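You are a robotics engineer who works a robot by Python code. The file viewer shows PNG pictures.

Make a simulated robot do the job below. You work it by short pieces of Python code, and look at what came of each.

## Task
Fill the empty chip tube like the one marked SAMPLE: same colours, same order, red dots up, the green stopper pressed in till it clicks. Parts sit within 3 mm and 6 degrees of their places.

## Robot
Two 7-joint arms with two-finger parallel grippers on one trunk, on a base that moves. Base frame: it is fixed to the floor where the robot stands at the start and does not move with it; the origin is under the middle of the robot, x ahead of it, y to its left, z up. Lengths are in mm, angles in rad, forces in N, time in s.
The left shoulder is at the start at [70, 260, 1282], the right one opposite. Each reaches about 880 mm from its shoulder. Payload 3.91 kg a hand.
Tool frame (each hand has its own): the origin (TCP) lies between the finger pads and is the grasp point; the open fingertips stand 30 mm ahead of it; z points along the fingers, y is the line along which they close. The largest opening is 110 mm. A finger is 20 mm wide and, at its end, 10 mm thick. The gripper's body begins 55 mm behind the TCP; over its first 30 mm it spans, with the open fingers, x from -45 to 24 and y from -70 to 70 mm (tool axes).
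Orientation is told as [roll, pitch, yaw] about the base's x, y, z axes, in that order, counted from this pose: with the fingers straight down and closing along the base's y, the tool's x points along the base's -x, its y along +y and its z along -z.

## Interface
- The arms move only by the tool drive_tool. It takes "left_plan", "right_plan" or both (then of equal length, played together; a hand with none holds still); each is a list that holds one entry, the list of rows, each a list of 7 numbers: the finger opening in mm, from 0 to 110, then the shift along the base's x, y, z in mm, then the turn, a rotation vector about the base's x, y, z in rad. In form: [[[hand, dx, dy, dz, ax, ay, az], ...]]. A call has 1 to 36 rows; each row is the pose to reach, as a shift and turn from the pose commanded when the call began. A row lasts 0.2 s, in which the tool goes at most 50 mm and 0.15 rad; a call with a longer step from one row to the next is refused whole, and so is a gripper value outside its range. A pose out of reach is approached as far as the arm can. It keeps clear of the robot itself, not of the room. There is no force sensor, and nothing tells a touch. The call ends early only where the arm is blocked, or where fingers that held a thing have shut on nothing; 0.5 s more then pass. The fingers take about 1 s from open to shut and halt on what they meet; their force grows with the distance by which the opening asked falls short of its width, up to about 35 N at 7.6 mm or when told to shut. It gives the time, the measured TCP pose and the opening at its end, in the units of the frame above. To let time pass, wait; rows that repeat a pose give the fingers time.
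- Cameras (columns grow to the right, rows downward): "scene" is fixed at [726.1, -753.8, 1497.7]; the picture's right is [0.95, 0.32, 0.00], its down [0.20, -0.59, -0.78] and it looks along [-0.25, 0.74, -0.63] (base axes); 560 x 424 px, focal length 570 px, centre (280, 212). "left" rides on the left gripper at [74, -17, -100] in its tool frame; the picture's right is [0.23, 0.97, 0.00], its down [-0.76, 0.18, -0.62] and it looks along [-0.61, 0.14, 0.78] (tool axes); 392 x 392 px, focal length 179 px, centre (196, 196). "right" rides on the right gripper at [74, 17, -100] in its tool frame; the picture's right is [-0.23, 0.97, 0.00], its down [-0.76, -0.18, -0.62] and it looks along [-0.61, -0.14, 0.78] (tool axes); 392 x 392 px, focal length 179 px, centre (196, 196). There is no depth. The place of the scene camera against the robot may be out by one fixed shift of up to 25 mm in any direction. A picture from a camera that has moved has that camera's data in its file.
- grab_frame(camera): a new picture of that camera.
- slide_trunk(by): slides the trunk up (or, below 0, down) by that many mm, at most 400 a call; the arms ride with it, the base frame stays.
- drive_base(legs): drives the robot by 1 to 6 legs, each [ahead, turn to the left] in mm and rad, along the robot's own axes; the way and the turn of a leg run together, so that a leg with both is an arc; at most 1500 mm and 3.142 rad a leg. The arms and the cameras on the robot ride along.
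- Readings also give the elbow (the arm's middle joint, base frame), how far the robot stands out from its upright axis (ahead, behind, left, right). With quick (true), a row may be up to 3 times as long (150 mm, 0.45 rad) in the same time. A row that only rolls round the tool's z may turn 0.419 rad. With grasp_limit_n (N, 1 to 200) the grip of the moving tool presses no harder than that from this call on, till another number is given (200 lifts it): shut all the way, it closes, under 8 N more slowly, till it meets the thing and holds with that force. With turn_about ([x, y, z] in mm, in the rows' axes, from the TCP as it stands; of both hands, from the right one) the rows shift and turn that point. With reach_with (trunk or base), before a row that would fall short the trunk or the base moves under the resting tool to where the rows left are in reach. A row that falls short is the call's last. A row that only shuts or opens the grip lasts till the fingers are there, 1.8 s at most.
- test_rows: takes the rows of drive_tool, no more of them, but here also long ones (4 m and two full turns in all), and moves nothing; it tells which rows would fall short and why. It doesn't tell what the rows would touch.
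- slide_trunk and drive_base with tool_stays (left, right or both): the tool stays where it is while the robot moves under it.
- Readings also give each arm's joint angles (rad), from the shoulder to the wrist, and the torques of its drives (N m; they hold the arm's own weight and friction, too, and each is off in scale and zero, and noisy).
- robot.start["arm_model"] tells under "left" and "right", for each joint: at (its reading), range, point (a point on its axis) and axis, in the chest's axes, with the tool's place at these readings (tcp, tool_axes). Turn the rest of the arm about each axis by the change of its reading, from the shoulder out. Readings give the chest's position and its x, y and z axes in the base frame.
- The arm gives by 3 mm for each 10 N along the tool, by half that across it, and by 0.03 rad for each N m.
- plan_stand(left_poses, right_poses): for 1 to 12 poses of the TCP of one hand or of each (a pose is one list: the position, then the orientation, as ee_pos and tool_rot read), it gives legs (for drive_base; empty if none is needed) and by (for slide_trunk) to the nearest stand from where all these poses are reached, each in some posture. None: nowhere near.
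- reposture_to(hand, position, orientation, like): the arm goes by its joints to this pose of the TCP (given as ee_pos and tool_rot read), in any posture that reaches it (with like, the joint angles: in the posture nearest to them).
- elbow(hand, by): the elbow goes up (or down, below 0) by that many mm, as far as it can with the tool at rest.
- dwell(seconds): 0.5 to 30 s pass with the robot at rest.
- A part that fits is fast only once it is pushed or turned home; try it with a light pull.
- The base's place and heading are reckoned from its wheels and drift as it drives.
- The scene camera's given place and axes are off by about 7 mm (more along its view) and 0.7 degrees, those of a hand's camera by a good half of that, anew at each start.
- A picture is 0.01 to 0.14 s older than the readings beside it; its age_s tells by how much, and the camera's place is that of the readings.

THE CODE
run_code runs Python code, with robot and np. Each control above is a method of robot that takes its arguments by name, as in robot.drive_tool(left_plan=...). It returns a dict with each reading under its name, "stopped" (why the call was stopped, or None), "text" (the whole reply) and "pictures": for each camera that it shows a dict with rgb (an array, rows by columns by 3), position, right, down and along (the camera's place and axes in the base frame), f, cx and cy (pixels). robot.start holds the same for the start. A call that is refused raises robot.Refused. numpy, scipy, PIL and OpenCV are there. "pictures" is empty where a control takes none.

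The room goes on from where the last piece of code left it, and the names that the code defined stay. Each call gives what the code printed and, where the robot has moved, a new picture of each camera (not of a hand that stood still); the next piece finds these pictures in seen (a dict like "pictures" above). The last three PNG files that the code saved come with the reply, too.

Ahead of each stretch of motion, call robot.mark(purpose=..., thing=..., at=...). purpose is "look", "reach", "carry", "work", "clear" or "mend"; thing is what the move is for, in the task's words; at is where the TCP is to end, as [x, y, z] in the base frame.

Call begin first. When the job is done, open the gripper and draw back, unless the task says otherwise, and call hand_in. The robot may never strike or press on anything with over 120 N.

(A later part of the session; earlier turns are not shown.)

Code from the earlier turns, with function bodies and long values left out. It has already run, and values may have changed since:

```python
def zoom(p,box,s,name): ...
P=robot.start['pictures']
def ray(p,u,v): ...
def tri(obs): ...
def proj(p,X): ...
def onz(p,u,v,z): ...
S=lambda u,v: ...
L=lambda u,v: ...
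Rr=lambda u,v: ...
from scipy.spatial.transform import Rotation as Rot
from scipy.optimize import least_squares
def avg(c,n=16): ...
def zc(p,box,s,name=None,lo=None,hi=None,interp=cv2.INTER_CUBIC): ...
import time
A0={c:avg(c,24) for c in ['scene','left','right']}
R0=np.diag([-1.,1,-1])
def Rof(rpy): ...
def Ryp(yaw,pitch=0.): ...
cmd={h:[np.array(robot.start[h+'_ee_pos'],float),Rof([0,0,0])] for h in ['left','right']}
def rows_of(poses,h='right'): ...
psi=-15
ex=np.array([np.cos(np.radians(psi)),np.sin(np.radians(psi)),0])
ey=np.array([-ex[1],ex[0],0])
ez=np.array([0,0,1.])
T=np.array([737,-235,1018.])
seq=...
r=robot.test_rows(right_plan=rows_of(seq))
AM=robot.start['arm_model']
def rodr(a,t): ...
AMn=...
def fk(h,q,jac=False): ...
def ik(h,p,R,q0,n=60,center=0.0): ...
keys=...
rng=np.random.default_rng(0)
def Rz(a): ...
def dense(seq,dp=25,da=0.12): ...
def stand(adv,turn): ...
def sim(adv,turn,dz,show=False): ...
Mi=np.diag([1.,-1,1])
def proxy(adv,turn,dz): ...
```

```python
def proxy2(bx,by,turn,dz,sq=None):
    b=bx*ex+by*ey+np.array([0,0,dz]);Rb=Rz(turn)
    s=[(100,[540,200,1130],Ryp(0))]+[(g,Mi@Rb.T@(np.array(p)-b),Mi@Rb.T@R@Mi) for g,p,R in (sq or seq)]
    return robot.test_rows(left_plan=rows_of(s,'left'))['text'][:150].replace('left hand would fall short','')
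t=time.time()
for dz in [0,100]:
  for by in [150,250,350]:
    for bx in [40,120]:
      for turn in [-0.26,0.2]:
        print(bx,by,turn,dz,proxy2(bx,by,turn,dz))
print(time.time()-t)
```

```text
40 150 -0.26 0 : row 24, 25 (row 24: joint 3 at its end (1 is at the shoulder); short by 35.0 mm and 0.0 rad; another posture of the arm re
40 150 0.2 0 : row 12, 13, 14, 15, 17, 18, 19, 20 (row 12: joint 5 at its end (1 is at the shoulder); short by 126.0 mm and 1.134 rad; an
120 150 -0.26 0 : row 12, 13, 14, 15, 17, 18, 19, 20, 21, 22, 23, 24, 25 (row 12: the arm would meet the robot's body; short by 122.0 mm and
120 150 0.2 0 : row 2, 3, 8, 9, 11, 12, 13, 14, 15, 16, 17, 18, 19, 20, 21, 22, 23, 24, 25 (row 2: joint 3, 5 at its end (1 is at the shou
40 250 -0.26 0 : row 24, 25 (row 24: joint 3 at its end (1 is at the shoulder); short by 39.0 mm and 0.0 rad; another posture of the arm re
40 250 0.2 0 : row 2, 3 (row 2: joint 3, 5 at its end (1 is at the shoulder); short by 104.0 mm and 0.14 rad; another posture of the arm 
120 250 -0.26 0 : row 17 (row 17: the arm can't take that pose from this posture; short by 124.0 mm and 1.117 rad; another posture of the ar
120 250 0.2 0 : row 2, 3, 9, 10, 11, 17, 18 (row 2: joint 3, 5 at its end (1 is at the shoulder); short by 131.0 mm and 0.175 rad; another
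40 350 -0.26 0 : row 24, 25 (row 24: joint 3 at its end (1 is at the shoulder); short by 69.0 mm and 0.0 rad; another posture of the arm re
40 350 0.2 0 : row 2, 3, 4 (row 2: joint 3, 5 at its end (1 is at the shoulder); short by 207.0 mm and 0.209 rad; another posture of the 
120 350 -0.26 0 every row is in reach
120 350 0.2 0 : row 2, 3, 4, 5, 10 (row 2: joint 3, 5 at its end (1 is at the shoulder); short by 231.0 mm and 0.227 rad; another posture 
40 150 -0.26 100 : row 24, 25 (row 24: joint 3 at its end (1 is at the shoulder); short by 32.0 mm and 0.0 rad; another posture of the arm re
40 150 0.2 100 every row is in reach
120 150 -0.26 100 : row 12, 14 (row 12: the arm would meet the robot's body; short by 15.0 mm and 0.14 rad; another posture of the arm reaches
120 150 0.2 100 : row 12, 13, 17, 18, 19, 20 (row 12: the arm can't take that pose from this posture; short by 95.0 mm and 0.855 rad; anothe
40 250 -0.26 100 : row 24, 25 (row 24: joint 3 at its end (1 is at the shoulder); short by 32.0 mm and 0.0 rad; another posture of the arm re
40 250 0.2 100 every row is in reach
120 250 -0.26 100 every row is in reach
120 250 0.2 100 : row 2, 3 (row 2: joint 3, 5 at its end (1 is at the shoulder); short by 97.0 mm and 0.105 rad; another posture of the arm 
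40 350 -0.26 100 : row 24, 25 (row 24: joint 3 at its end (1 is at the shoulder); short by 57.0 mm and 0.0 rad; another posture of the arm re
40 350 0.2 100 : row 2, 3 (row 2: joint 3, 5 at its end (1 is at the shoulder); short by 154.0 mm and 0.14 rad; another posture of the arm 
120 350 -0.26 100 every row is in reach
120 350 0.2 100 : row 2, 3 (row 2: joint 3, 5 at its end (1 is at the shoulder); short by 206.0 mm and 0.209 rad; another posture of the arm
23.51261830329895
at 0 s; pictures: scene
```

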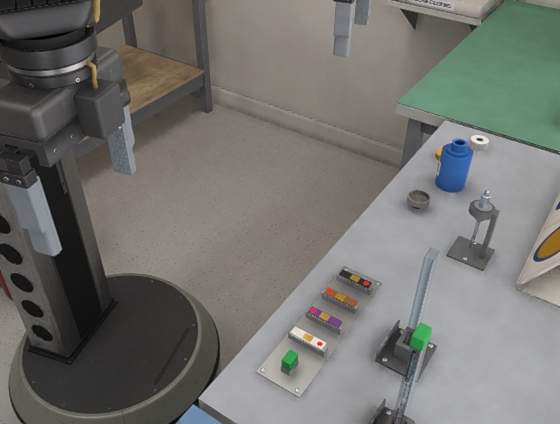

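```python
def Rt(pitch=0.,roll=0.,yaw=None):
    # hand facing along the tray, pitched ahead, then rolled round its own axis (roll>0 = to the left seen from above)
    return Ryp(psi if yaw is None else yaw,pitch)@Rz(-np.radians(roll))
W=lambda a,b,c:a*ex+b*ey+c*ez
def Pr(p): p=np.asarray(p,float);return np.stack([p@ex,p@ey,p[...,2]],-1)
print(Pr([[598,-229,870],[625,-278,870],[658,-149,870],[593,-324,877],T]))
def up(x,y): return [(15,W(x,y,900),Rt()),(15,W(x,y*.7-11,980),Rt(-35)),(15,W(700,-36,1060),Rt(-72)),(15,W(751,-36,1072),Rt(-90)),(15,W(751,-36,1032),Rt(-90))]
def down(x,y): return [(30,W(700,-36,1040),Rt(-85)),(30,W(x-15,y*.5-18,990),Rt(-40)),(30,W(x,y,915),Rt()),(30,W(x,y,870),Rt())]
seq2=[(110,W(620,-70,1130),Rt(-15,10)),(60,W(635,-67,1010),Rt(0,90)),(30,W(637,-66,925),Rt(0,180)),(30,W(637,-66,870),Rt(0,180)),(30,W(637,-66,900),Rt(0,180)),(30,W(645,-60,990),Rt(-30,100)),(15,W(700,-36,1060),Rt(-70,25)),(15,W(751,-36,1072),Rt(-90)),(15,W(751,-36,1032),Rt(-90))]
seq2+=down(675,-110)+up(675,-110)+down(675,26)+up(675,26)+down(657,-160)+[(15,W(670,-120,1050),Rt()),(15,W(773,-36,1085),Rt()),(15,W(773,-36,1050),Rt())]
print(len(seq2))
for dz in [70,120]:
  for turn in [-0.2,0.0,0.15]:
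    for by in [180,250,320]:
      print(dz,turn,by,[ (bx,proxy2(bx,by,turn,dz,seq2)[:26]) for bx in [30,70,110,150]])
```

```text
[[ 636.89  -66.42  870.  ]
 [ 675.66 -106.77  870.  ]
 [ 674.14   26.38  870.  ]
 [ 656.65 -159.48  877.  ]
 [ 772.71  -36.24 1018.  ]]
34
70 -0.2 180 [(30, ': row 34, 35 (row 34: join'), (70, 'every row is in reach'), (110, ': row 22 (row 22: the arm '), (150, ': row 13, 14, 15, 16, 21, ')]
70 -0.2 250 [(30, ': row 34, 35 (row 34: join'), (70, 'every row is in reach'), (110, 'every row is in reach'), (150, ': row 22, 23, 24, 25 (row ')]
70 -0.2 320 [(30, ': row 34, 35 (row 34: join'), (70, 'every row is in reach'), (110, 'every row is in reach'), (150, 'every row is in reach')]
70 0.0 180 [(30, 'every row is in reach'), (70, ': row 22 (row 22: the arm '), (110, ': row 12, 13, 17, 21, 22, '), (150, ': row 2, 13, 14, 15, 16, 1')]
70 0.0 250 [(30, 'every row is in reach'), (70, 'every row is in reach'), (110, 'every row is in reach'), (150, ': row 21, 22, 26, 27 (row ')]
70 0.0 320 [(30, 'every row is in reach'), (70, 'every row is in reach'), (110, 'every row is in reach'), (150, ': row 2 (row 2: joint 3, 5')]
70 0.15 180 [(30, 'every row is in reach'), (70, ': row 22, 23, 24, 25 (row '), (110, ': row 2, 12, 13, 17, 21, 2'), (150, ': row 2, 3, 13, 14, 15, 16')]
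70 0.15 250 [(30, 'every row is in reach'), (70, 'every row is in reach'), (110, ': row 2, 3 (row 2: joint 3'), (150, ': row 2, 3, 21, 26 (row 2:')]
70 0.15 320 [(30, ': row 2 (row 2: joint 3, 5'), (70, ': row 2, 3 (row 2: joint 3'), (110, ': row 2, 3 (row 2: joint 3'), (150, ': row 2, 3, 4 (row 2: join')]
120 -0.2 180 [(30, ': row 34, 35 (row 34: join'), (70, 'every row is in reach'), (110, 'every row is in reach'), (150, 'every row is in reach')]
120 -0.2 250 [(30, ': row 34, 35 (row 34: join'), (70, 'every row is in reach'), (110, 'every row is in reach'), (150, 'every row is in reach')]
120 -0.2 320 [(30, ': row 33 (row 33: the arm '), (70, 'every row is in reach'), (110, 'every row is in reach'), (150, 'every row is in reach')]
120 0.0 180 [(30, 'every row is in reach'), (70, 'every row is in reach'), (110, 'every row is in reach'), (150, ': row 2, 12, 21, 22, 23, 2')]
120 0.0 250 [(30, 'every row is in reach'), (70, 'every row is in reach'), (110, 'every row is in reach'), (150, 'every row is in reach')]
120 0.0 320 [(30, 'every row is in reach'), (70, 'every row is in reach'), (110, 'every row is in reach'), (150, 'every row is in reach')]
120 0.15 180 [(30, 'every row is in reach'), (70, 'every row is in reach'), (110, ': row 2, 22 (row 2: joint '), (150, ': row 2, 3, 22, 23, 24, 25')]
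120 0.15 250 [(30, 'every row is in reach'), (70, 'every row is in reach'), (110, 'every row is in reach'), (150, ': row 2 (row 2: joint 5, 7')]
120 0.15 320 [(30, 'every row is in reach'), (70, 'every row is in reach'), (110, ': row 2, 3 (row 2: joint 3'), (150, ': row 2, 3 (row 2: joint 3')]
at 0 s; pictures: scene
```

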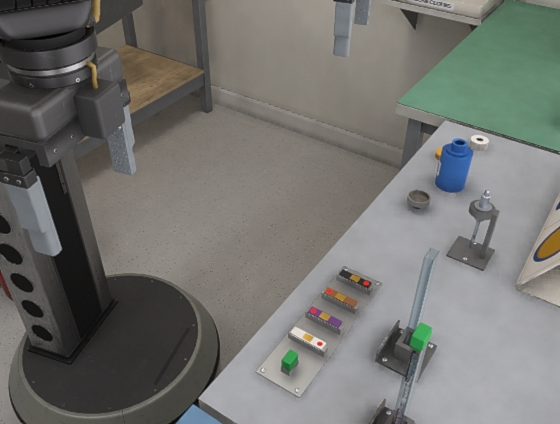

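```python
def legs_end(legs):
    x=np.zeros(2);h=0
    for Lg,a in legs:
        c=Lg*(np.sinc(a/2/np.pi));x=x+c*np.array([np.cos(h+a/2),np.sin(h+a/2)]);h+=a
    return x,h
f=lambda v:[[40,float(v[0])],[float(v[1]),0],[40,float(-v[0]-0.08)]]
s=least_squares(lambda v:legs_end(f(v))[0]-np.array([150,229]),[1.1,200]);legs=f(s.x);print(legs)
robot.mark(purpose='reach',thing='purple chip',at=[598,-229,870])
r=robot.slide_trunk(by=120);print(r['stopped'])
r=robot.drive_base(legs=legs);print(r['text'])
```

```text
[[40, 1.1452933299123713], [207.9698340812181, 0], [40, -1.2252933299123714]]
None
time_s: 9.8
left_ee_pos: [734.3, 184.9, 1314.1]
left_tool_rot: [0.001, -0.001, -0.072]
left_finger_gap: 109.9
left_joint angles: [2.07, -0.162, -1.937, 1.025, -1.464, 0.649, 2.698]
left_joint torques: [21.08, 3.72, 2.97, -3.34, 0.49, -0.31, 0.28]
left_elbow: [571.1, 371.5, 1568.2]
right_ee_pos: [568.7, -256.4, 1312.7]
right_tool_rot: [-0.001, 0.0, -0.072]
right_finger_gap: 110.0
right_joint angles: [-0.473, 2.297, 0.482, 1.932, -1.213, 0.545, 2.379]
right_joint torques: [12.71, 11.29, 5.89, -4.45, -0.07, 0.04, 0.03]
right_elbow: [333.8, -323.5, 1621.4]
trunk travel left (down, up): [-912.0, 28.0]
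robot x, y, heading: [157.5, 227.0, -0.07]
stands out: [630.0, 284.0, 326.0, 617.0]
chest position: [160.3, 228.9, 1402.1]
chest axes: [[0.9974, -0.072, -0.0006], [0.072, 0.9974, -0.0007], [0.0006, 0.0007, 1.0]]
at 10 s; pictures: scene, right, left
```

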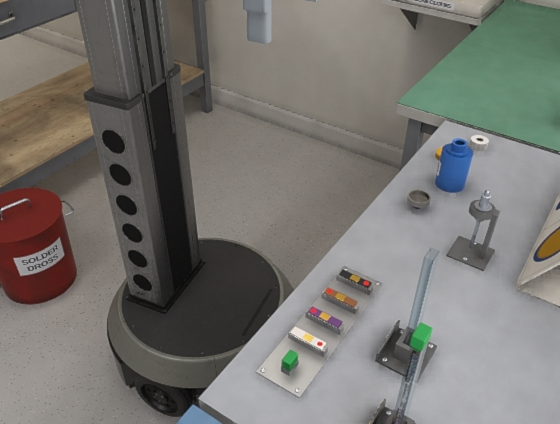

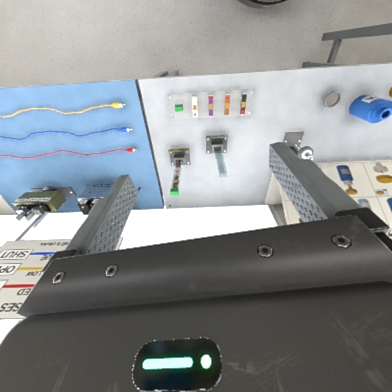

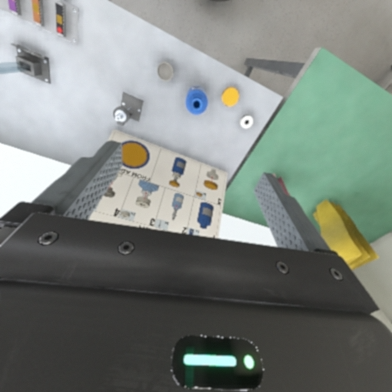

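```python
V={}
last=r
def snap(name,n=20,scene=True):
    V[name]=dict(right=avg('right',n),read={k:v for k,v in last.items() if k!='pictures'})
    if scene: V[name]['scene']=avg('scene',4)
    return V[name]
v=snap('v1');V['v1']['left']=avg('left',12)
p=v['right'];print({a:b for a,b in p.items() if a!='rgb'})
print(proj(p,[[598.2,-229.3,850.2],[658.4,-149.1,849.4],T,[592.8,-324.2,856.7]]))
zc(p,(150,80,270,210),9,'a.png')
ch=np.array(r['chest position']);Rb=np.array(r['chest axes']).T
for g,pp,R in seq2[:4]:
    print(ik('right',Rb.T@(pp-ch),Rb.T@R,[1.7,0.6,-2.1,1.5,-1.1,0.0,1.7],50,0.1))
```

```text
{'position': array([ 496.1, -231.7, 1413.6]), 'right': array([ 0.3 ,  0.95, -0.  ]), 'down': array([ 0.75, -0.23,  0.62]), 'along': array([ 0.59, -0.19, -0.78]), 'f': 178.7, 'cx': 196.0, 'cy': 196.0, 'age_s': 0.027}
[[207.85  97.7 ]
 [239.69 110.57]
 [223.2  169.99]
 [175.35 107.25]]
(array([ 1.94,  1.13, -2.13,  2.15, -1.19, -0.24,  2.55]), np.float64(1.5513585468298124e-13), np.float64(0.2746984586495551), array([ 248.77, -590.84,   51.2 ]))
(array([ 1.57,  0.96, -2.06,  1.74, -1.08, -0.08,  0.95]), np.float64(2.4446988960138076e-13), np.float64(0.3818987216869758), array([ 307.94, -555.27,  -14.37]))
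(array([ 1.3 ,  0.9 , -1.95,  1.55, -0.98, -0.15, -0.75]), np.float64(1.7769767939452273e-13), np.float64(0.4848098237572741), array([ 314.49, -539.39,  -78.44]))
(array([ 1.14,  0.85, -1.87,  1.39, -0.91, -0.17, -0.85]), np.float64(2.6943516141475695e-13), np.float64(0.5518515401672303), array([ 314.59, -523.65, -121.02]))
at 10 s; pictures: a.png
```

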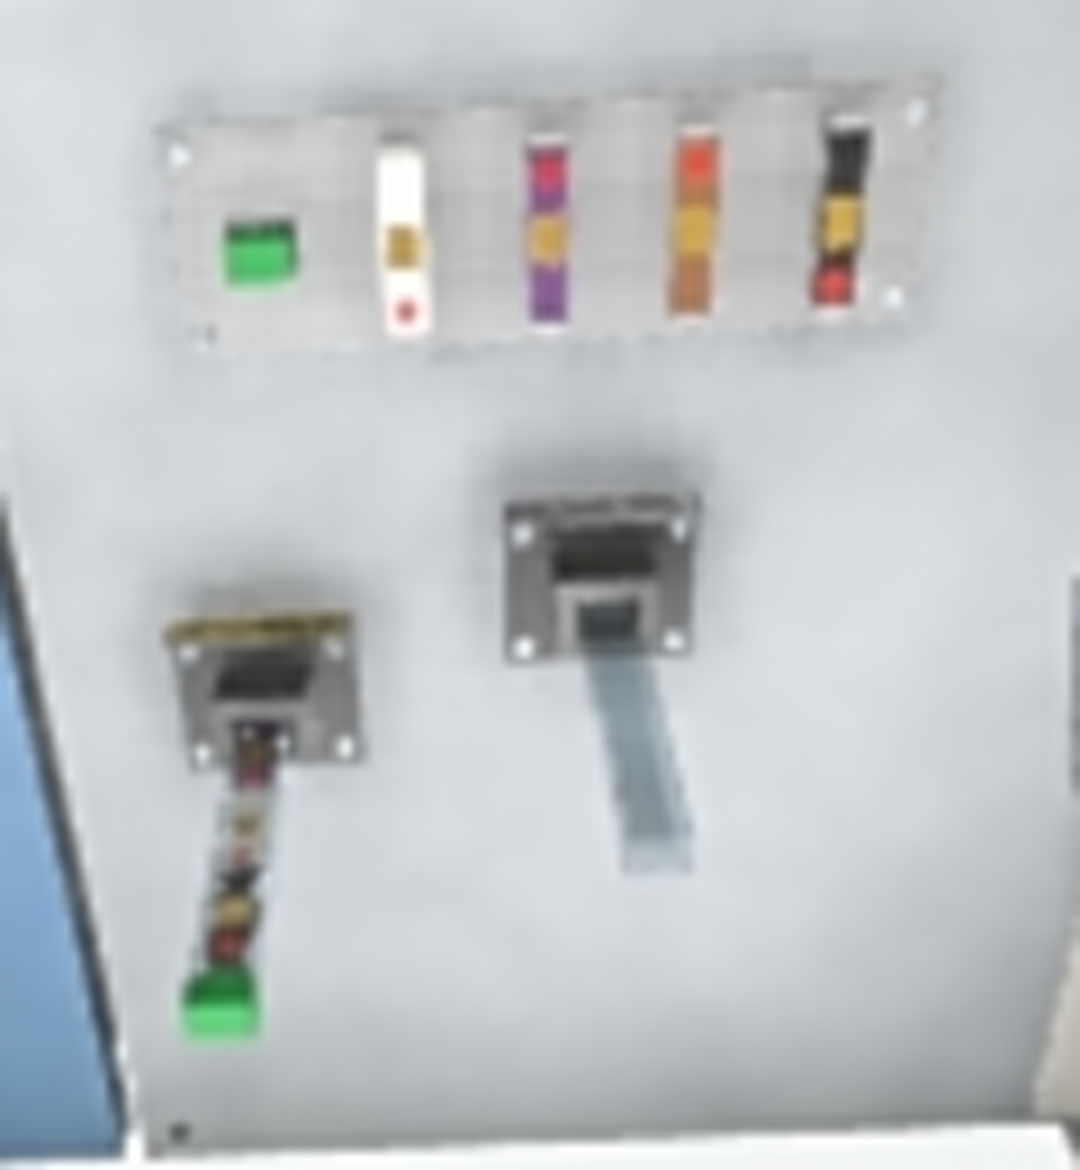

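```python
def rpy(R): return [float(a) for a in Rot.from_matrix(R@R0.T).as_euler('xyz')]
p1=W(635,-62,1125);R1=Rt(-8,12)
robot.mark(purpose='reach',thing='purple chip',at=[603,-222,870])
last=r=robot.reposture_to(hand='right',position=[float(a) for a in p1],orientation=rpy(R1),like=[1.9,1.05,-2.1,2.0,-1.2,-0.1,2.4])
print(r['text']);print(p1,rpy(R1))
cmd['right']=[p1.copy(),R1.copy()]
v=snap('v2');p=v['right'];print({a:np.array(b).tolist() for a,b in p.items() if a!='rgb'})
zc(p,(90,20,310,250),5,'a.png')
```

```text
time_s: 14.6
left_ee_pos: [734.0, 184.0, 1315.5]
left_tool_rot: [0.001, -0.001, -0.072]
left_finger_gap: 109.9
left_joint angles: [2.068, -0.162, -1.934, 1.021, -1.468, 0.648, 2.697]
left_joint torques: [20.74, 3.19, 2.74, -2.54, 0.48, -0.42, 0.39]
left_elbow: [571.1, 371.5, 1568.2]
right_ee_pos: [598.3, -223.6, 1124.9]
right_tool_rot: [-0.027, -0.136, -0.05]
right_finger_gap: 110.0
right_joint angles: [1.854, 1.054, -2.03, 2.007, -1.258, -0.087, 2.475]
right_joint torques: [15.02, -4.75, 7.36, -0.94, 0.1, -0.14, -0.02]
right_elbow: [396.5, -365.2, 1445.1]
trunk travel left (down, up): [-912.0, 28.0]
robot x, y, heading: [157.4, 227.0, -0.07]
stands out: [629.0, 284.0, 325.0, 654.0]
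chest position: [159.5, 225.2, 1402.1]
chest axes: [[0.9974, -0.0716, -0.0001], [0.0716, 0.9974, 0.0002], [0.0001, -0.0002, 1.0]]
[ 597.32 -224.24 1125.  ] [-0.029211770665270816, -0.13655584340716143, -0.050362111979858994]
{'position': [511.7, -198.8, 1214.3], 'right': [0.2772, 0.9608, 0.0055], 'down': [0.6601, -0.1946, 0.7254], 'along': [0.6981, -0.1975, -0.6882], 'f': 178.7, 'cx': 196.0, 'cy': 196.0, 'age_s': 0.049}
at 15 s; pictures: scene, right, a.png
```

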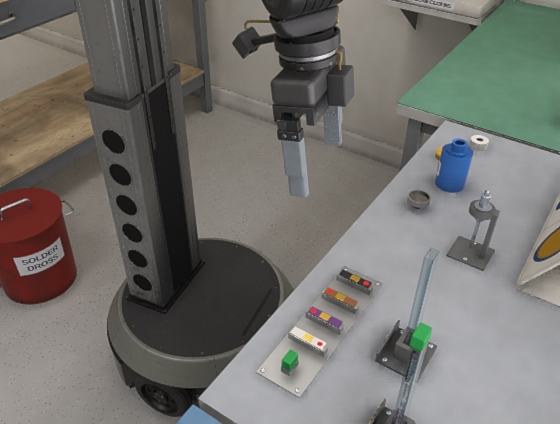

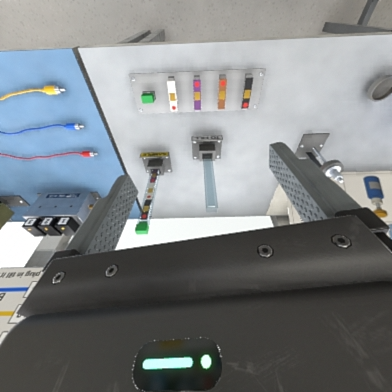

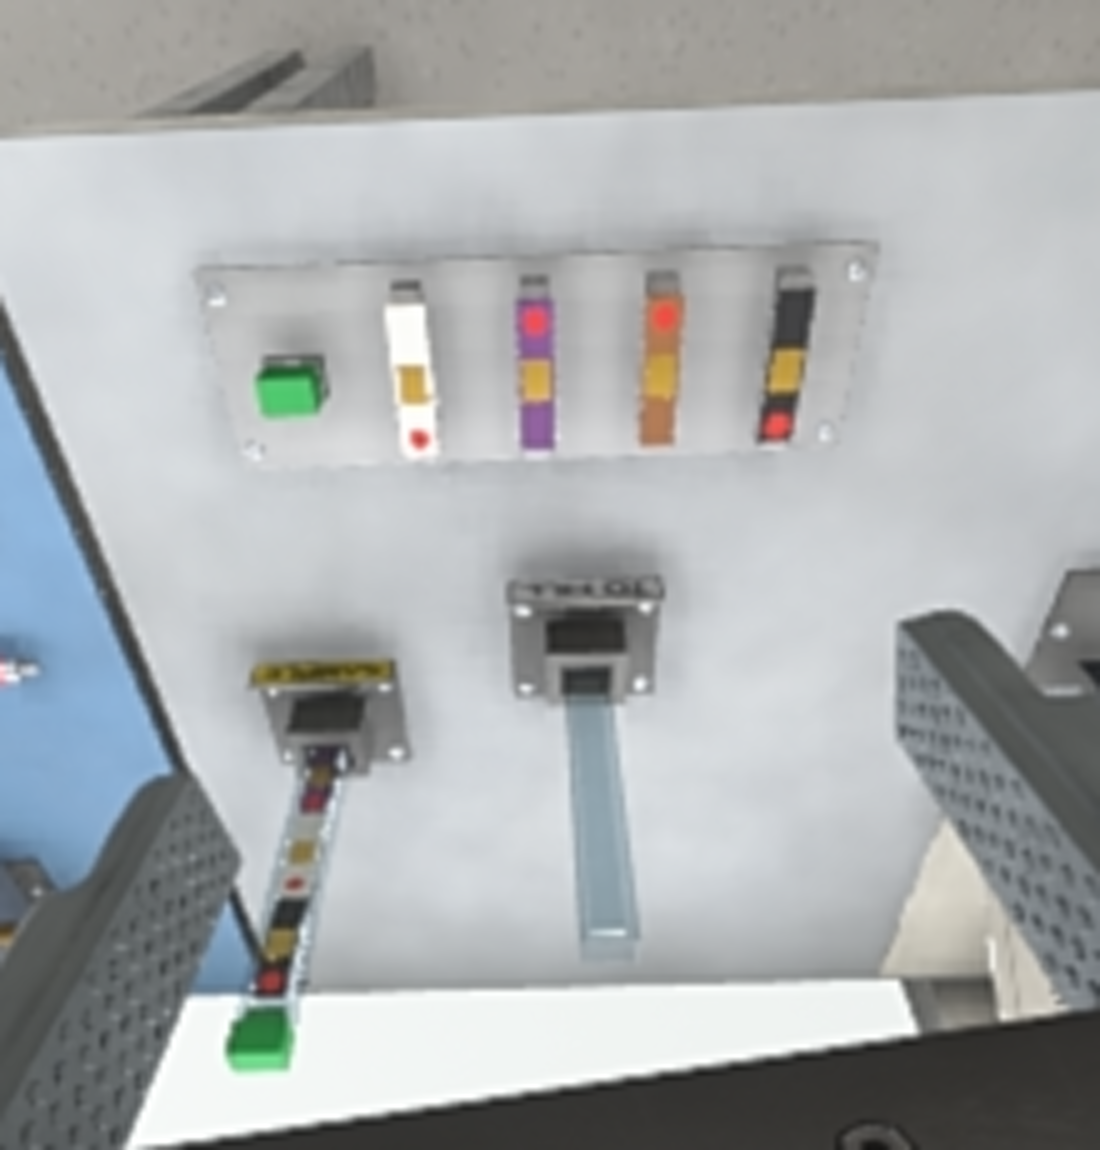

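```python
from scipy.interpolate import PchipInterpolator
# nominal camera in the tool frame
def camR(p): 
    M=np.array([p['right'],p['down'],p['along']]).T;U,_,Vt=np.linalg.svd(M);return U@Vt
for p,rd in [(P['right'],robot.start),(V['v1']['right'],V['v1']['read']),(V['v2']['right'],V['v2']['read'])]:
    Rr_=Rof(rd['right_tool_rot']);print(Rr_.T@(p['position']-np.array(rd['right_ee_pos'])),np.round(Rr_.T@camR(p),4).T.tolist())
print('by cmd',R1.T@(V['v2']['right']['position']-p1),np.round(R1.T@camR(V['v2']['right']),4).T.tolist())
print('left',np.round(R0.T@camR(P['left']),4).T.tolist())
rt=np.array([-0.228,0.9737,0]);rt/=np.linalg.norm(rt);al=np.array([-0.6237*rt[1],0.6237*rt[0],0.7817]);al/=np.linalg.norm(al)
Rc0=np.array([rt,np.cross(al,rt),al]).T;tc0=np.array([73.9,17.3,-100.])
def camat(p,R,Rc=None,tc=None):
    M=R@(Rc0 if Rc is None else Rc);return dict(position=p+R@(tc0 if tc is None else tc),right=M[:,0],down=M[:,1],along=M[:,2],f=178.7,cx=196.,cy=196.)
a=lambda u,v:(V['v1']['right'],150+u/9,80+v/9)
b=lambda u,v:(V['v2']['right'],90+u/5,20+v/5)
X=tri([a(657,856),b(609,949)]);print(X,Pr(X[0]))
print(Pr(onz(*b(609,949),1018)),Pr(onz(*b(535,321),850)))
Tn=onz(*b(609,949),1018)
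for roll,z in [(50,1070),(60,1050),(75,1030),(90,1010),(110,990)]:
    c=camat(W(640,-60,z),Rt(-4,roll));print(roll,z,proj(c,Tn),proj(c,W(655,-60,850)))
```

```text
[  73.88   18.97 -100.28] [[-0.229, 0.9734, 0.0026], [-0.7613, -0.1775, -0.6236], [-0.6066, -0.1448, 0.7817]]
[  74.19   19.31 -100.92] [[-0.2286, 0.9735, -0.0001], [-0.7614, -0.1788, -0.6232], [-0.6067, -0.1424, 0.7821]]
[  74.8    17.72 -100.98] [[-0.2275, 0.9738, -0.0007], [-0.7612, -0.1783, -0.6235], [-0.6073, -0.1413, 0.7818]]
by cmd [  73.82   18.16 -100.86] [[-0.2271, 0.9739, -0.0028], [-0.7616, -0.1794, -0.6227], [-0.6069, -0.1393, 0.7825]]
left [[0.2279, 0.9737, 0.0006], [-0.7608, 0.1785, -0.6239], [-0.6076, 0.1417, 0.7815]]
(array([ 751.6, -238.5, 1018.3]), [0.1, 0.1]) [ 787.72  -35.84 1018.3 ]
[ 788.18  -35.62 1018.  ] [639.83 -57.67 850.  ]
50 1070 [149.17 237.87] [196.14 111.47]
60 1050 [127.01 244.09] [195.54 115.35]
75 1030 [ 90.34 244.43] [194.58 119.28]
90 1010 [ 43.95 240.32] [193.37 123.16]
110 990 [-38.04 216.  ] [192.08 126.62]
at 15 s; pictures: none, as the robot has not moved
```

```python
def path(wps,vp=32,va=0.13,h='right',minrows=2,ramp=2.0):
    # wps: list of (gap,p,R) after the commanded pose; a smooth curve with eased speed
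    pts=[(gap[0],cmd[h][0],cmd[h][1])]+[(g,np.array(p,float),R) for g,p,R in wps]
    s=[0];qs=[Rot.from_matrix(pts[0][2]).as_quat()]
    for a_,b_ in zip(pts[:-1],pts[1:]):
        s.append(s[-1]+max(np.linalg.norm(b_[1]-a_[1])/vp,Rot.from_matrix(b_[2]@a_[2].T).magnitude()/va,1e-3))
        q=Rot.from_matrix(b_[2]).as_quat();qs.append(q if q@qs[-1]>0 else -q)
    Y=np.array([np.r_[g,Pr(p)] for g,p,R in pts]);F=PchipInterpolator(s,Y);Q=PchipInterpolator(s,np.array(qs))
    u=np.linspace(0,s[-1],600);y=F(u);rq=Rot.from_quat(Q(u))
    d=np.maximum(np.linalg.norm(np.diff(y[:,1:],axis=0),axis=1)/vp,(rq[1:]*rq[:-1].inv()).magnitude()/va)+1e-9
    c=np.r_[0,np.cumsum(d)]
    n=max(minrows,1)
    while True:
        i=np.arange(n)+.5;w=np.minimum(1,np.minimum(i,n-i)/ramp)
        if w.sum()>=c[-1]:break
        n+=1
    uu=np.interp(np.cumsum(w)/w.sum()*c[-1],c,u);uu[-1]=s[-1]
    return [(float(F(t)[0]),W(*F(t)[1:]),Rot.from_quat(Q(t)).as_matrix()) for t in uu]
gap=[110.]
LOG=[]
def go(poses,test=True,**kw):
    global last
    rows=rows_of(poses)
    if test:
        t=robot.test_rows(right_plan=rows)['text']
        if 'every row' not in t: print('NOT MOVED',t);return None
    last=r=robot.drive_tool(right_plan=rows,**kw)
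    cmd['right']=[np.array(poses[-1][1],float),poses[-1][2].copy()];gap[0]=poses[-1][0]
    LOG.append((cmd['right'][0].copy(),cmd['right'][1].copy(),{k:v for k,v in r.items() if k!='pictures'}))
    e=np.array(r['right_ee_pos'])-cmd['right'][0];w=Rot.from_matrix(Rof(r['right_tool_rot'])@cmd['right'][1].T).as_rotvec()
    print(len(poses),'rows; t',r['time_s'],'stopped',r['stopped'],'cmd',Pr(cmd['right'][0]),'err',Pr(e),'mrad',Pr(w)*1000,'gap',r['right_finger_gap'],'q',r['right_joint angles'],'tau',r['right_joint torques'],'chest',r['chest position'])
    if r['stopped'] or 'short' in r['text']: print(r['text'])
    return r
robot.mark(purpose='reach',thing='purple chip',at=[603,-221,870])
go(path([(30,W(660,-58,1050),Rt(-8,65))]))
v=snap('v3');p=v['right'];print(cmd['right'][1].T@(p['position']-cmd['right'][0]))
zc(p,(60,20,300,260),5,'a.png')
```

```text
10 rows; t 17.0 stopped None cmd [ 660.  -58. 1050.] err [ 0.66 -0.92 -0.5 ] mrad [ 1.82 -1.18  0.58] gap 29.7 q [1.691, 0.972, -2.112, 1.831, -1.051, -0.162, 1.449] tau [16.5, -1.59, 6.88, -0.62, 0.29, -0.2, -0.03] chest [158.8, 225.6, 1403.4]
[ 74.01  18.34 -99.13]
at 17 s; pictures: scene, right, a.png
```

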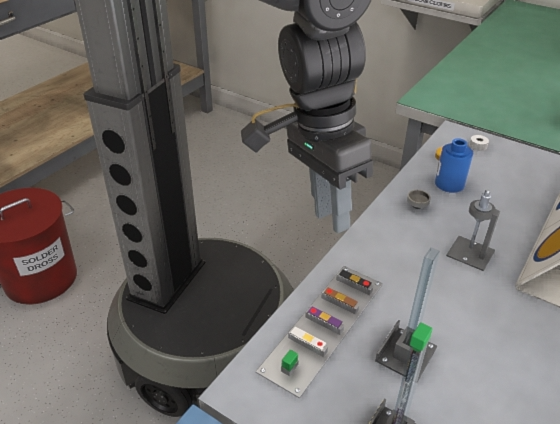

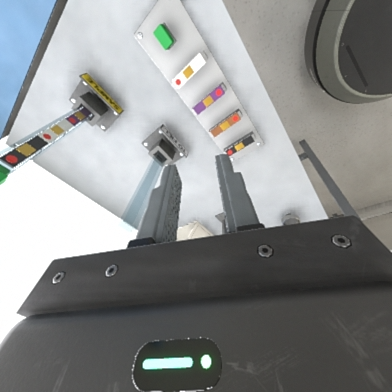

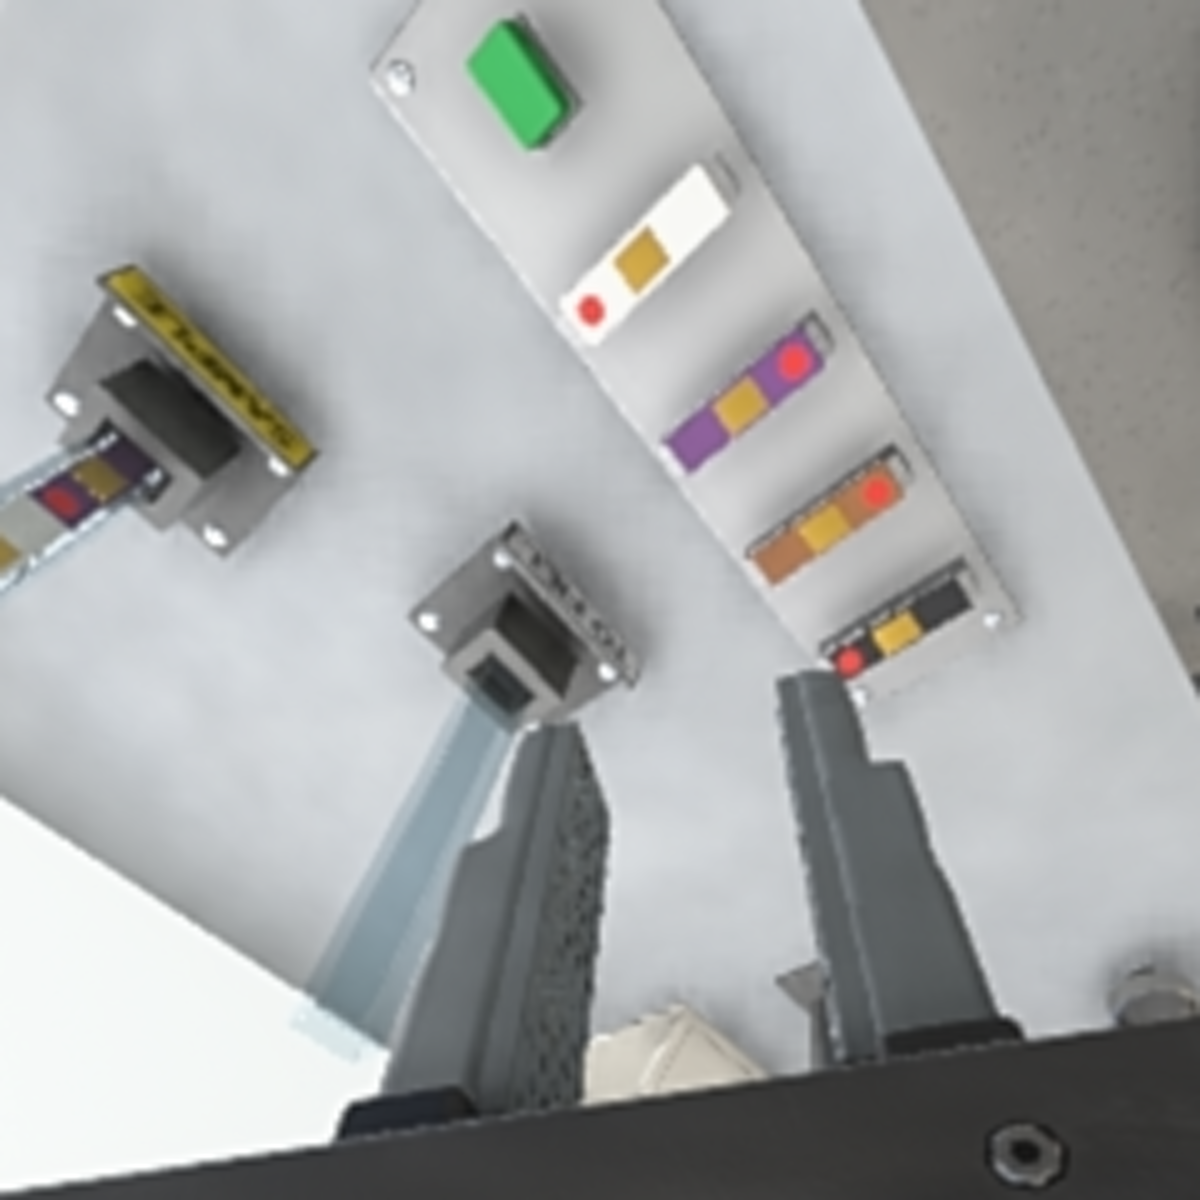

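```python
c3=lambda u,v:(V['v3']['right'],60+u/5,20+v/5)
for k,o in {'purple dot':[a(547,172),b(535,321),c3(794,362)],'purple gold':[a(547,239),b(536,380),c3(741,404)],'white dot':[a(406,311),b(419,439),c3(591,311)],'black dot':[a(833,285),b(776,425),c3(849,662)],'tube':[a(657,856),b(609,949),c3(338,1029)]}.items():
    X,e=tri(o);print(k,Pr(X),e)
pd=Pr(tri([a(547,172),b(535,321),c3(794,362)])[0])
assert abs(pd[2]-850)<6 and abs(pd[0]-640)<5
go(path([(30,W(pd[0]+2,pd[1],975),Rt(-2,145)),(30,W(pd[0],pd[1],910),Rt(0,180))]))
v=snap('v4');p=v['right'];print(cmd['right'][1].T@(p['position']-cmd['right'][0]))
zc(p,(70,60,330,240),5,'a.png')
zc(v['scene'],(260,230,400,390),7,'b.png')
```

```text
purple dot [644.24 -57.52 831.7 ] [0.4, 0.4, 0.7]
purple gold [664.3  -57.42 831.3 ] [0.5, 0.6, 0.8]
white dot [ 684.27 -105.29  834.5 ] [0.9, 0.5, 0.9]
black dot [681.87  38.49 835.2 ] [0.5, 0.4, 0.2]
tube [ 790.29  -35.78 1015.3 ] [0.6, 0.8, 0.7]
Traceback (most recent call last):
  File "code14", line 6, in <module>
    assert abs(pd[2]-850)<6 and abs(pd[0]-640)<5
           ^^^^^^^^^^^^^^^^^^^^^^^^^^^^^^^^^^^^^
AssertionError
at 17 s; pictures: none, as the robot has not moved
```

```python
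go(path([(30,W(644,-57.5,980),Rt(-2,145)),(30,W(642,-57.5,915),Rt(0,180))]))
v=snap('v4');p=v['right'];print(cmd['right'][1].T@(p['position']-cmd['right'][0]))
zc(p,(70,60,330,240),5,'a.png')
zc(v['scene'],(260,230,400,390),7,'b.png')
```

```text
18 rows; t 21.1 stopped None cmd [642.  -57.5 915. ] err [-0.65 -0.07  0.8 ] mrad [-0.   -0.   -0.79] gap 29.7 q [1.384, 0.836, -2.128, 1.532, -0.869, -0.099, -0.682] tau [18.48, 2.35, 5.83, 0.15, 0.06, -0.11, 0.06] chest [158.8, 226.2, 1401.2]
[  72.52   16.59 -100.8 ]
at 21 s; pictures: scene, right, a.png, b.png
```

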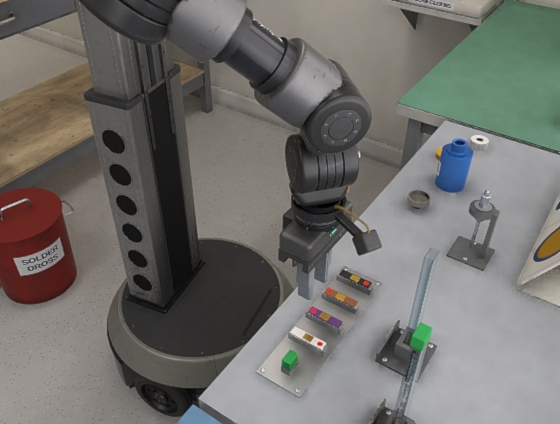

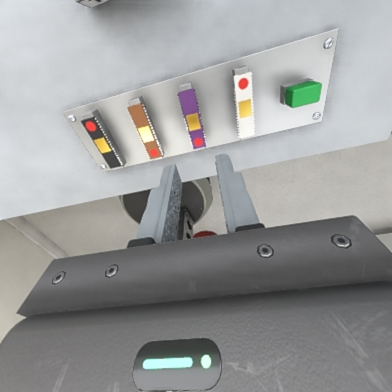

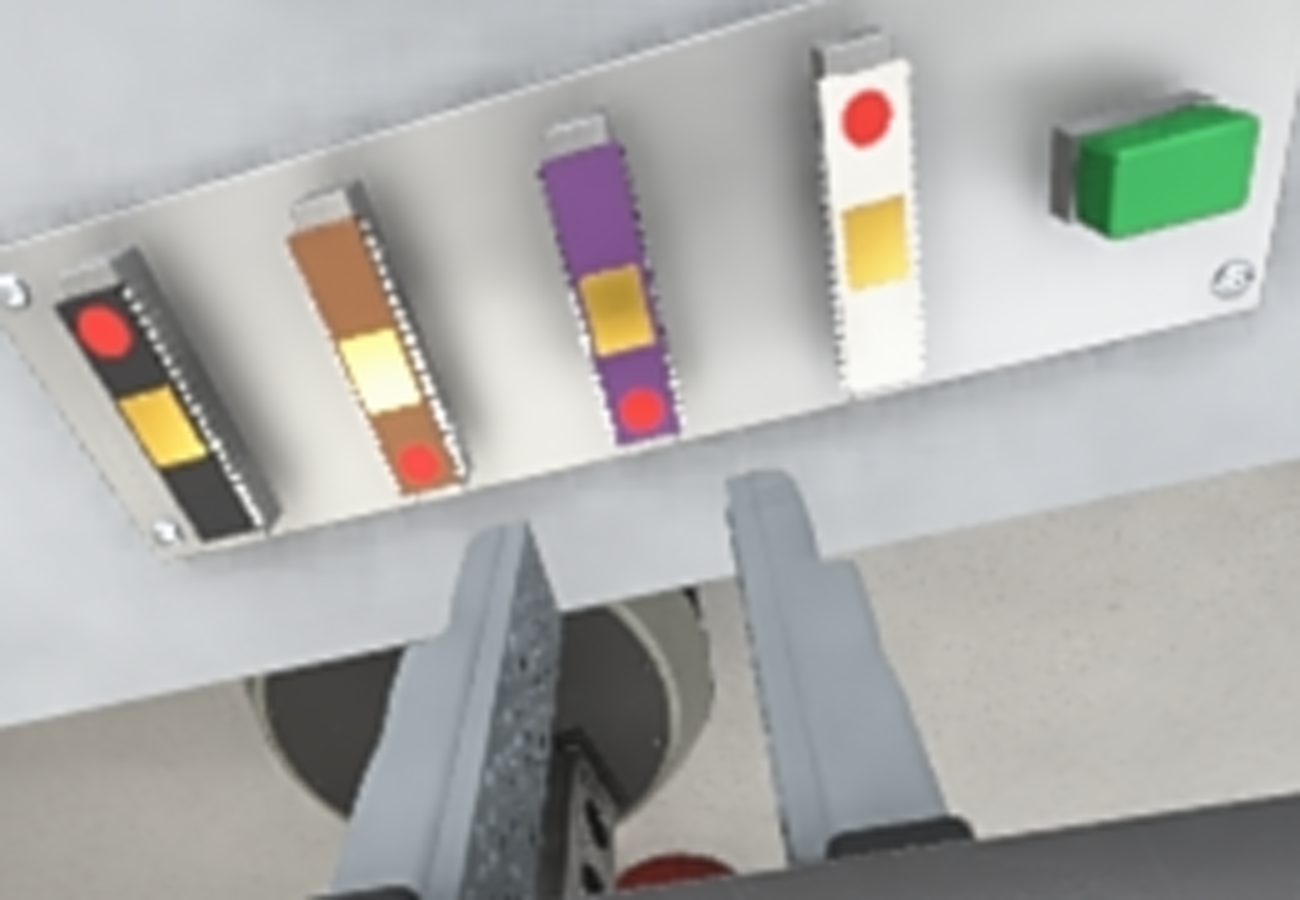

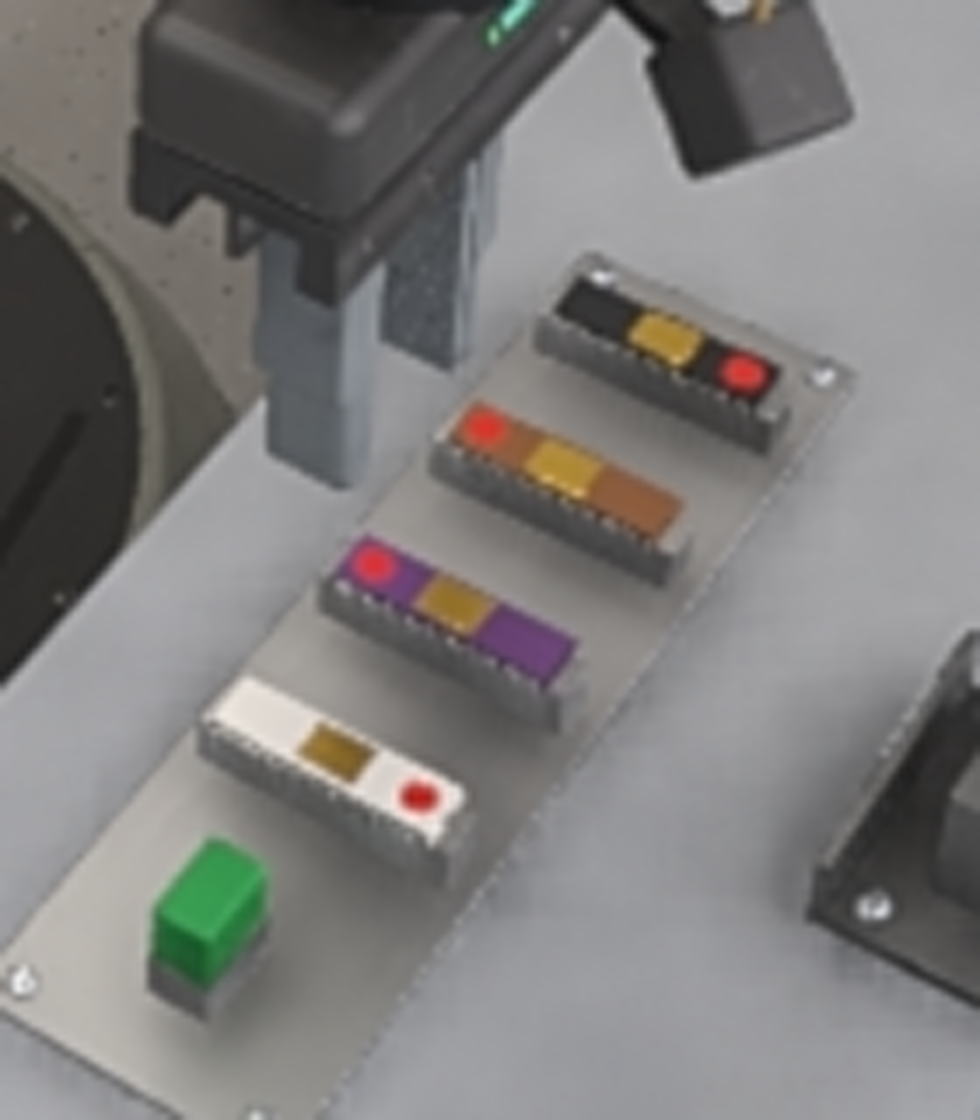

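```python
from scipy import ndimage as ndi
def blob(p,u,v,rad):
    # centroid of the patch whose colour is that at (u,v); pixel centres at +0.5
    im=np.asarray(p['rgb'],float);S_=4
    for it in range(3):
        g=np.arange(-rad*S_,rad*S_+1)/S_;uu,vv=np.meshgrid(u+g,v+g)
        pa=np.stack([ndi.map_coordinates(im[...,k],[vv-.5,uu-.5],order=1) for k in range(3)],-1)
        n=len(g)//2;c0=pa[n-2:n+3,n-2:n+3].mean((0,1))
        d=np.linalg.norm(pa-c0,axis=-1)
        m=d<55;lab,_=ndi.label(m);m=lab==lab[n,n]
        u,v=uu[m].mean(),vv[m].mean()
    return u,v,m.sum()/16
d4=lambda u,v:(V['v4']['right'],70+u/5,60+v/5)
S8=lambda u,v:(A0['scene'],250+u/8,255+v/8)
S7=lambda u,v:(A0['scene'],370+u/7,236+v/7)
OBS={
'purple dot':dict(v1=a(547,172),v2=b(535,321),v3=c3(794,362),v4=d4(642,409),s=S8(508,446)),
'white dot':dict(v1=a(406,311),v2=b(419,439),v3=c3(591,311),v4=d4(867,117),s=S8(559,711)),
'black dot':dict(v1=a(833,285),v2=b(776,425),v3=c3(849,662),v4=d4(104,332),s=S8(930,226)),
'brown dot':dict(v1=a(697,163),v2=b(665,316),v3=c3(877,492),v4=d4(419,463),s=S8(634,289)),
'purple gold':dict(v1=a(547,239),v2=b(536,380),v3=c3(741,404),v4=d4(617,310),s=S8(598,490)),
'white gold':dict(v1=a(403,247),v2=b(413,384),v3=c3(642,260),v4=d4(876,243),s=S8(465,659)),
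'black gold':dict(v1=a(840,222),v2=b(785,371),v3=c3(897,632),v4=d4(162,427),s=S8(841,185)),
'brown gold':dict(v1=a(694,231),v2=b(661,376),v3=c3(825,527),v4=d4(380,372),s=S8(725,335)),
'sc nr':dict(v1=a(178,154),v2=b(216,295),v4=d4(1232,279),s=S8(104,921)),
'sc fr':dict(v1=a(204,335),v2=b(254,449),v3=c3(400,77),v4=d4(1293,-83),s=S8(379,1082)),
'sc nl':dict(v1=a(917,112),v2=b(857,269),v3=c3(992,620),v4=d4(166,532),s=S8(768,116)),
'sc fl':dict(v1=a(893,296),v2=b(827,432),v4=d4(13,292),s=S8(1020,228)),
'e nr':dict(v1=a(522,532),v2=b(523,610),v3=c3(502,558),s=S7(103,865)),
'e nl':dict(v1=a(679,526),v2=b(646,607),v3=c3(607,671)),
'e fr':dict(v1=a(524,647),v2=b(526,688),v3=c3(428,621)),
'e fl':dict(v1=a(674,639),v2=b(640,684),s=S7(425,769)),
's nr':dict(v1=a(189,652),v3=c3(125,315)),
's nl':dict(v1=a(335,647),v3=c3(278,463),s=S7(130,1237)),
's fr':dict(v1=a(202,752),v2=b(288,756),v3=c3(67,402)),
's fl':dict(v1=a(345,746),v2=b(396,752),v3=c3(214,536)),
'tube':dict(v1=a(657,856),v2=b(609,949),v3=c3(338,1029),s=(A0['scene'],410+480/22,240+305/22)),
}
for k in OBS:
    if 'dot' in k:
        for w,(p,u,v_) in OBS[k].items():
            uu,vv,ar=blob(p,u,v_,7);print(k,w,round(uu-u,2),round(vv-v_,2),round(ar,1))
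def edge_pts(p,A_,B_,n=40,hw=4,ch=None):
    im=np.asarray(p['rgb'],float);im=im.mean(2) if ch is None else im@np.array(ch,float)
    A_=np.array(A_,float);B_=np.array(B_,float);t=(B_-A_)/np.linalg.norm(B_-A_);nn=np.array([-t[1],t[0]]);out=[]
    s=np.arange(-hw,hw+.01,.1)
    for f_ in np.linspace(0,1,n):
        c=A_+(B_-A_)*f_
        pr=np.mean([ndi.map_coordinates(im,[(c+t*k)[1]+nn[1]*s-.5,(c+t*k)[0]+nn[0]*s-.5],order=1) for k in np.arange(-2,2.1,.5)],0)
        g=np.abs(ndi.gaussian_filter1d(pr,6,order=1,mode='nearest'));out.append(s[g.argmax()])
    return np.array(out)
print(edge_pts(V['v4']['right'],(20,314),(20,314.1),1))
e=edge_pts(V['v2']['right'],(4,52.5),(388,35),30);print(e)
e=edge_pts(V['v3']['right'],(223,3),(327,214),25);print(e)
e=edge_pts(A0['scene'],(204,397),(440,125),25);print(e)
```

```text
purple dot v1 0.18 0.27 18.2
purple dot v2 0.03 0.16 17.2
purple dot v3 0.07 0.09 23.5
purple dot v4 -0.04 0.22 43.2
purple dot s -0.03 -0.11 17.4
white dot v1 0.01 0.1 3.9
white dot v2 0.13 0.07 4.3
white dot v3 0.08 -0.08 13.9
white dot v4 -0.04 0.26 64.4
white dot s -0.03 -0.01 8.8
black dot v1 0.01 0.22 14.2
black dot v2 0.37 0.14 14.1
black dot v3 0.19 0.0 12.9
black dot v4 0.01 -0.01 59.9
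black dot s 0.03 -0.03 15.4
brown dot v1 -0.0 1.79 34.4
brown dot v2 -0.07 0.3 27.8
brown dot v3 -0.16 0.21 30.5
brown dot v4 0.09 0.13 57.6
brown dot s 0.27 0.21 23.1
[3.]
[-0.4 -0.7 -0.1 -0.4 -0.3 -0.2 -0.9 -0.6 -0.6 -0.7 -3.5 -0.8 -0.5 -0.7 -0.6 -0.5 -0.7 -0.3 -0.6 -0.2 -0.4 -0.5 -0.3 -0.5 -0.2 -3.4 -0.5 -0.3 -0.5 -0.2]
[-0.7 -0.3 -0.2 -0.2 -0.2 -0.1  0.  -0.1  0.   0.1  0.1  0.2  0.1  0.2  0.3  0.4  0.3  0.3  0.3  0.5  0.6  0.6  0.6  0.6  0.6]
[-3.4 -3.4 -3.1 -2.8 -2.6 -2.5 -2.3 -2.1 -1.9 -1.8 -1.5 -1.4 -1.2 -1.1 -0.9 -0.8 -0.6 -0.4 -0.3  0.   0.1  0.2  0.3  0.5  0.8]
at 21 s; pictures: none, as the robot has not moved
```

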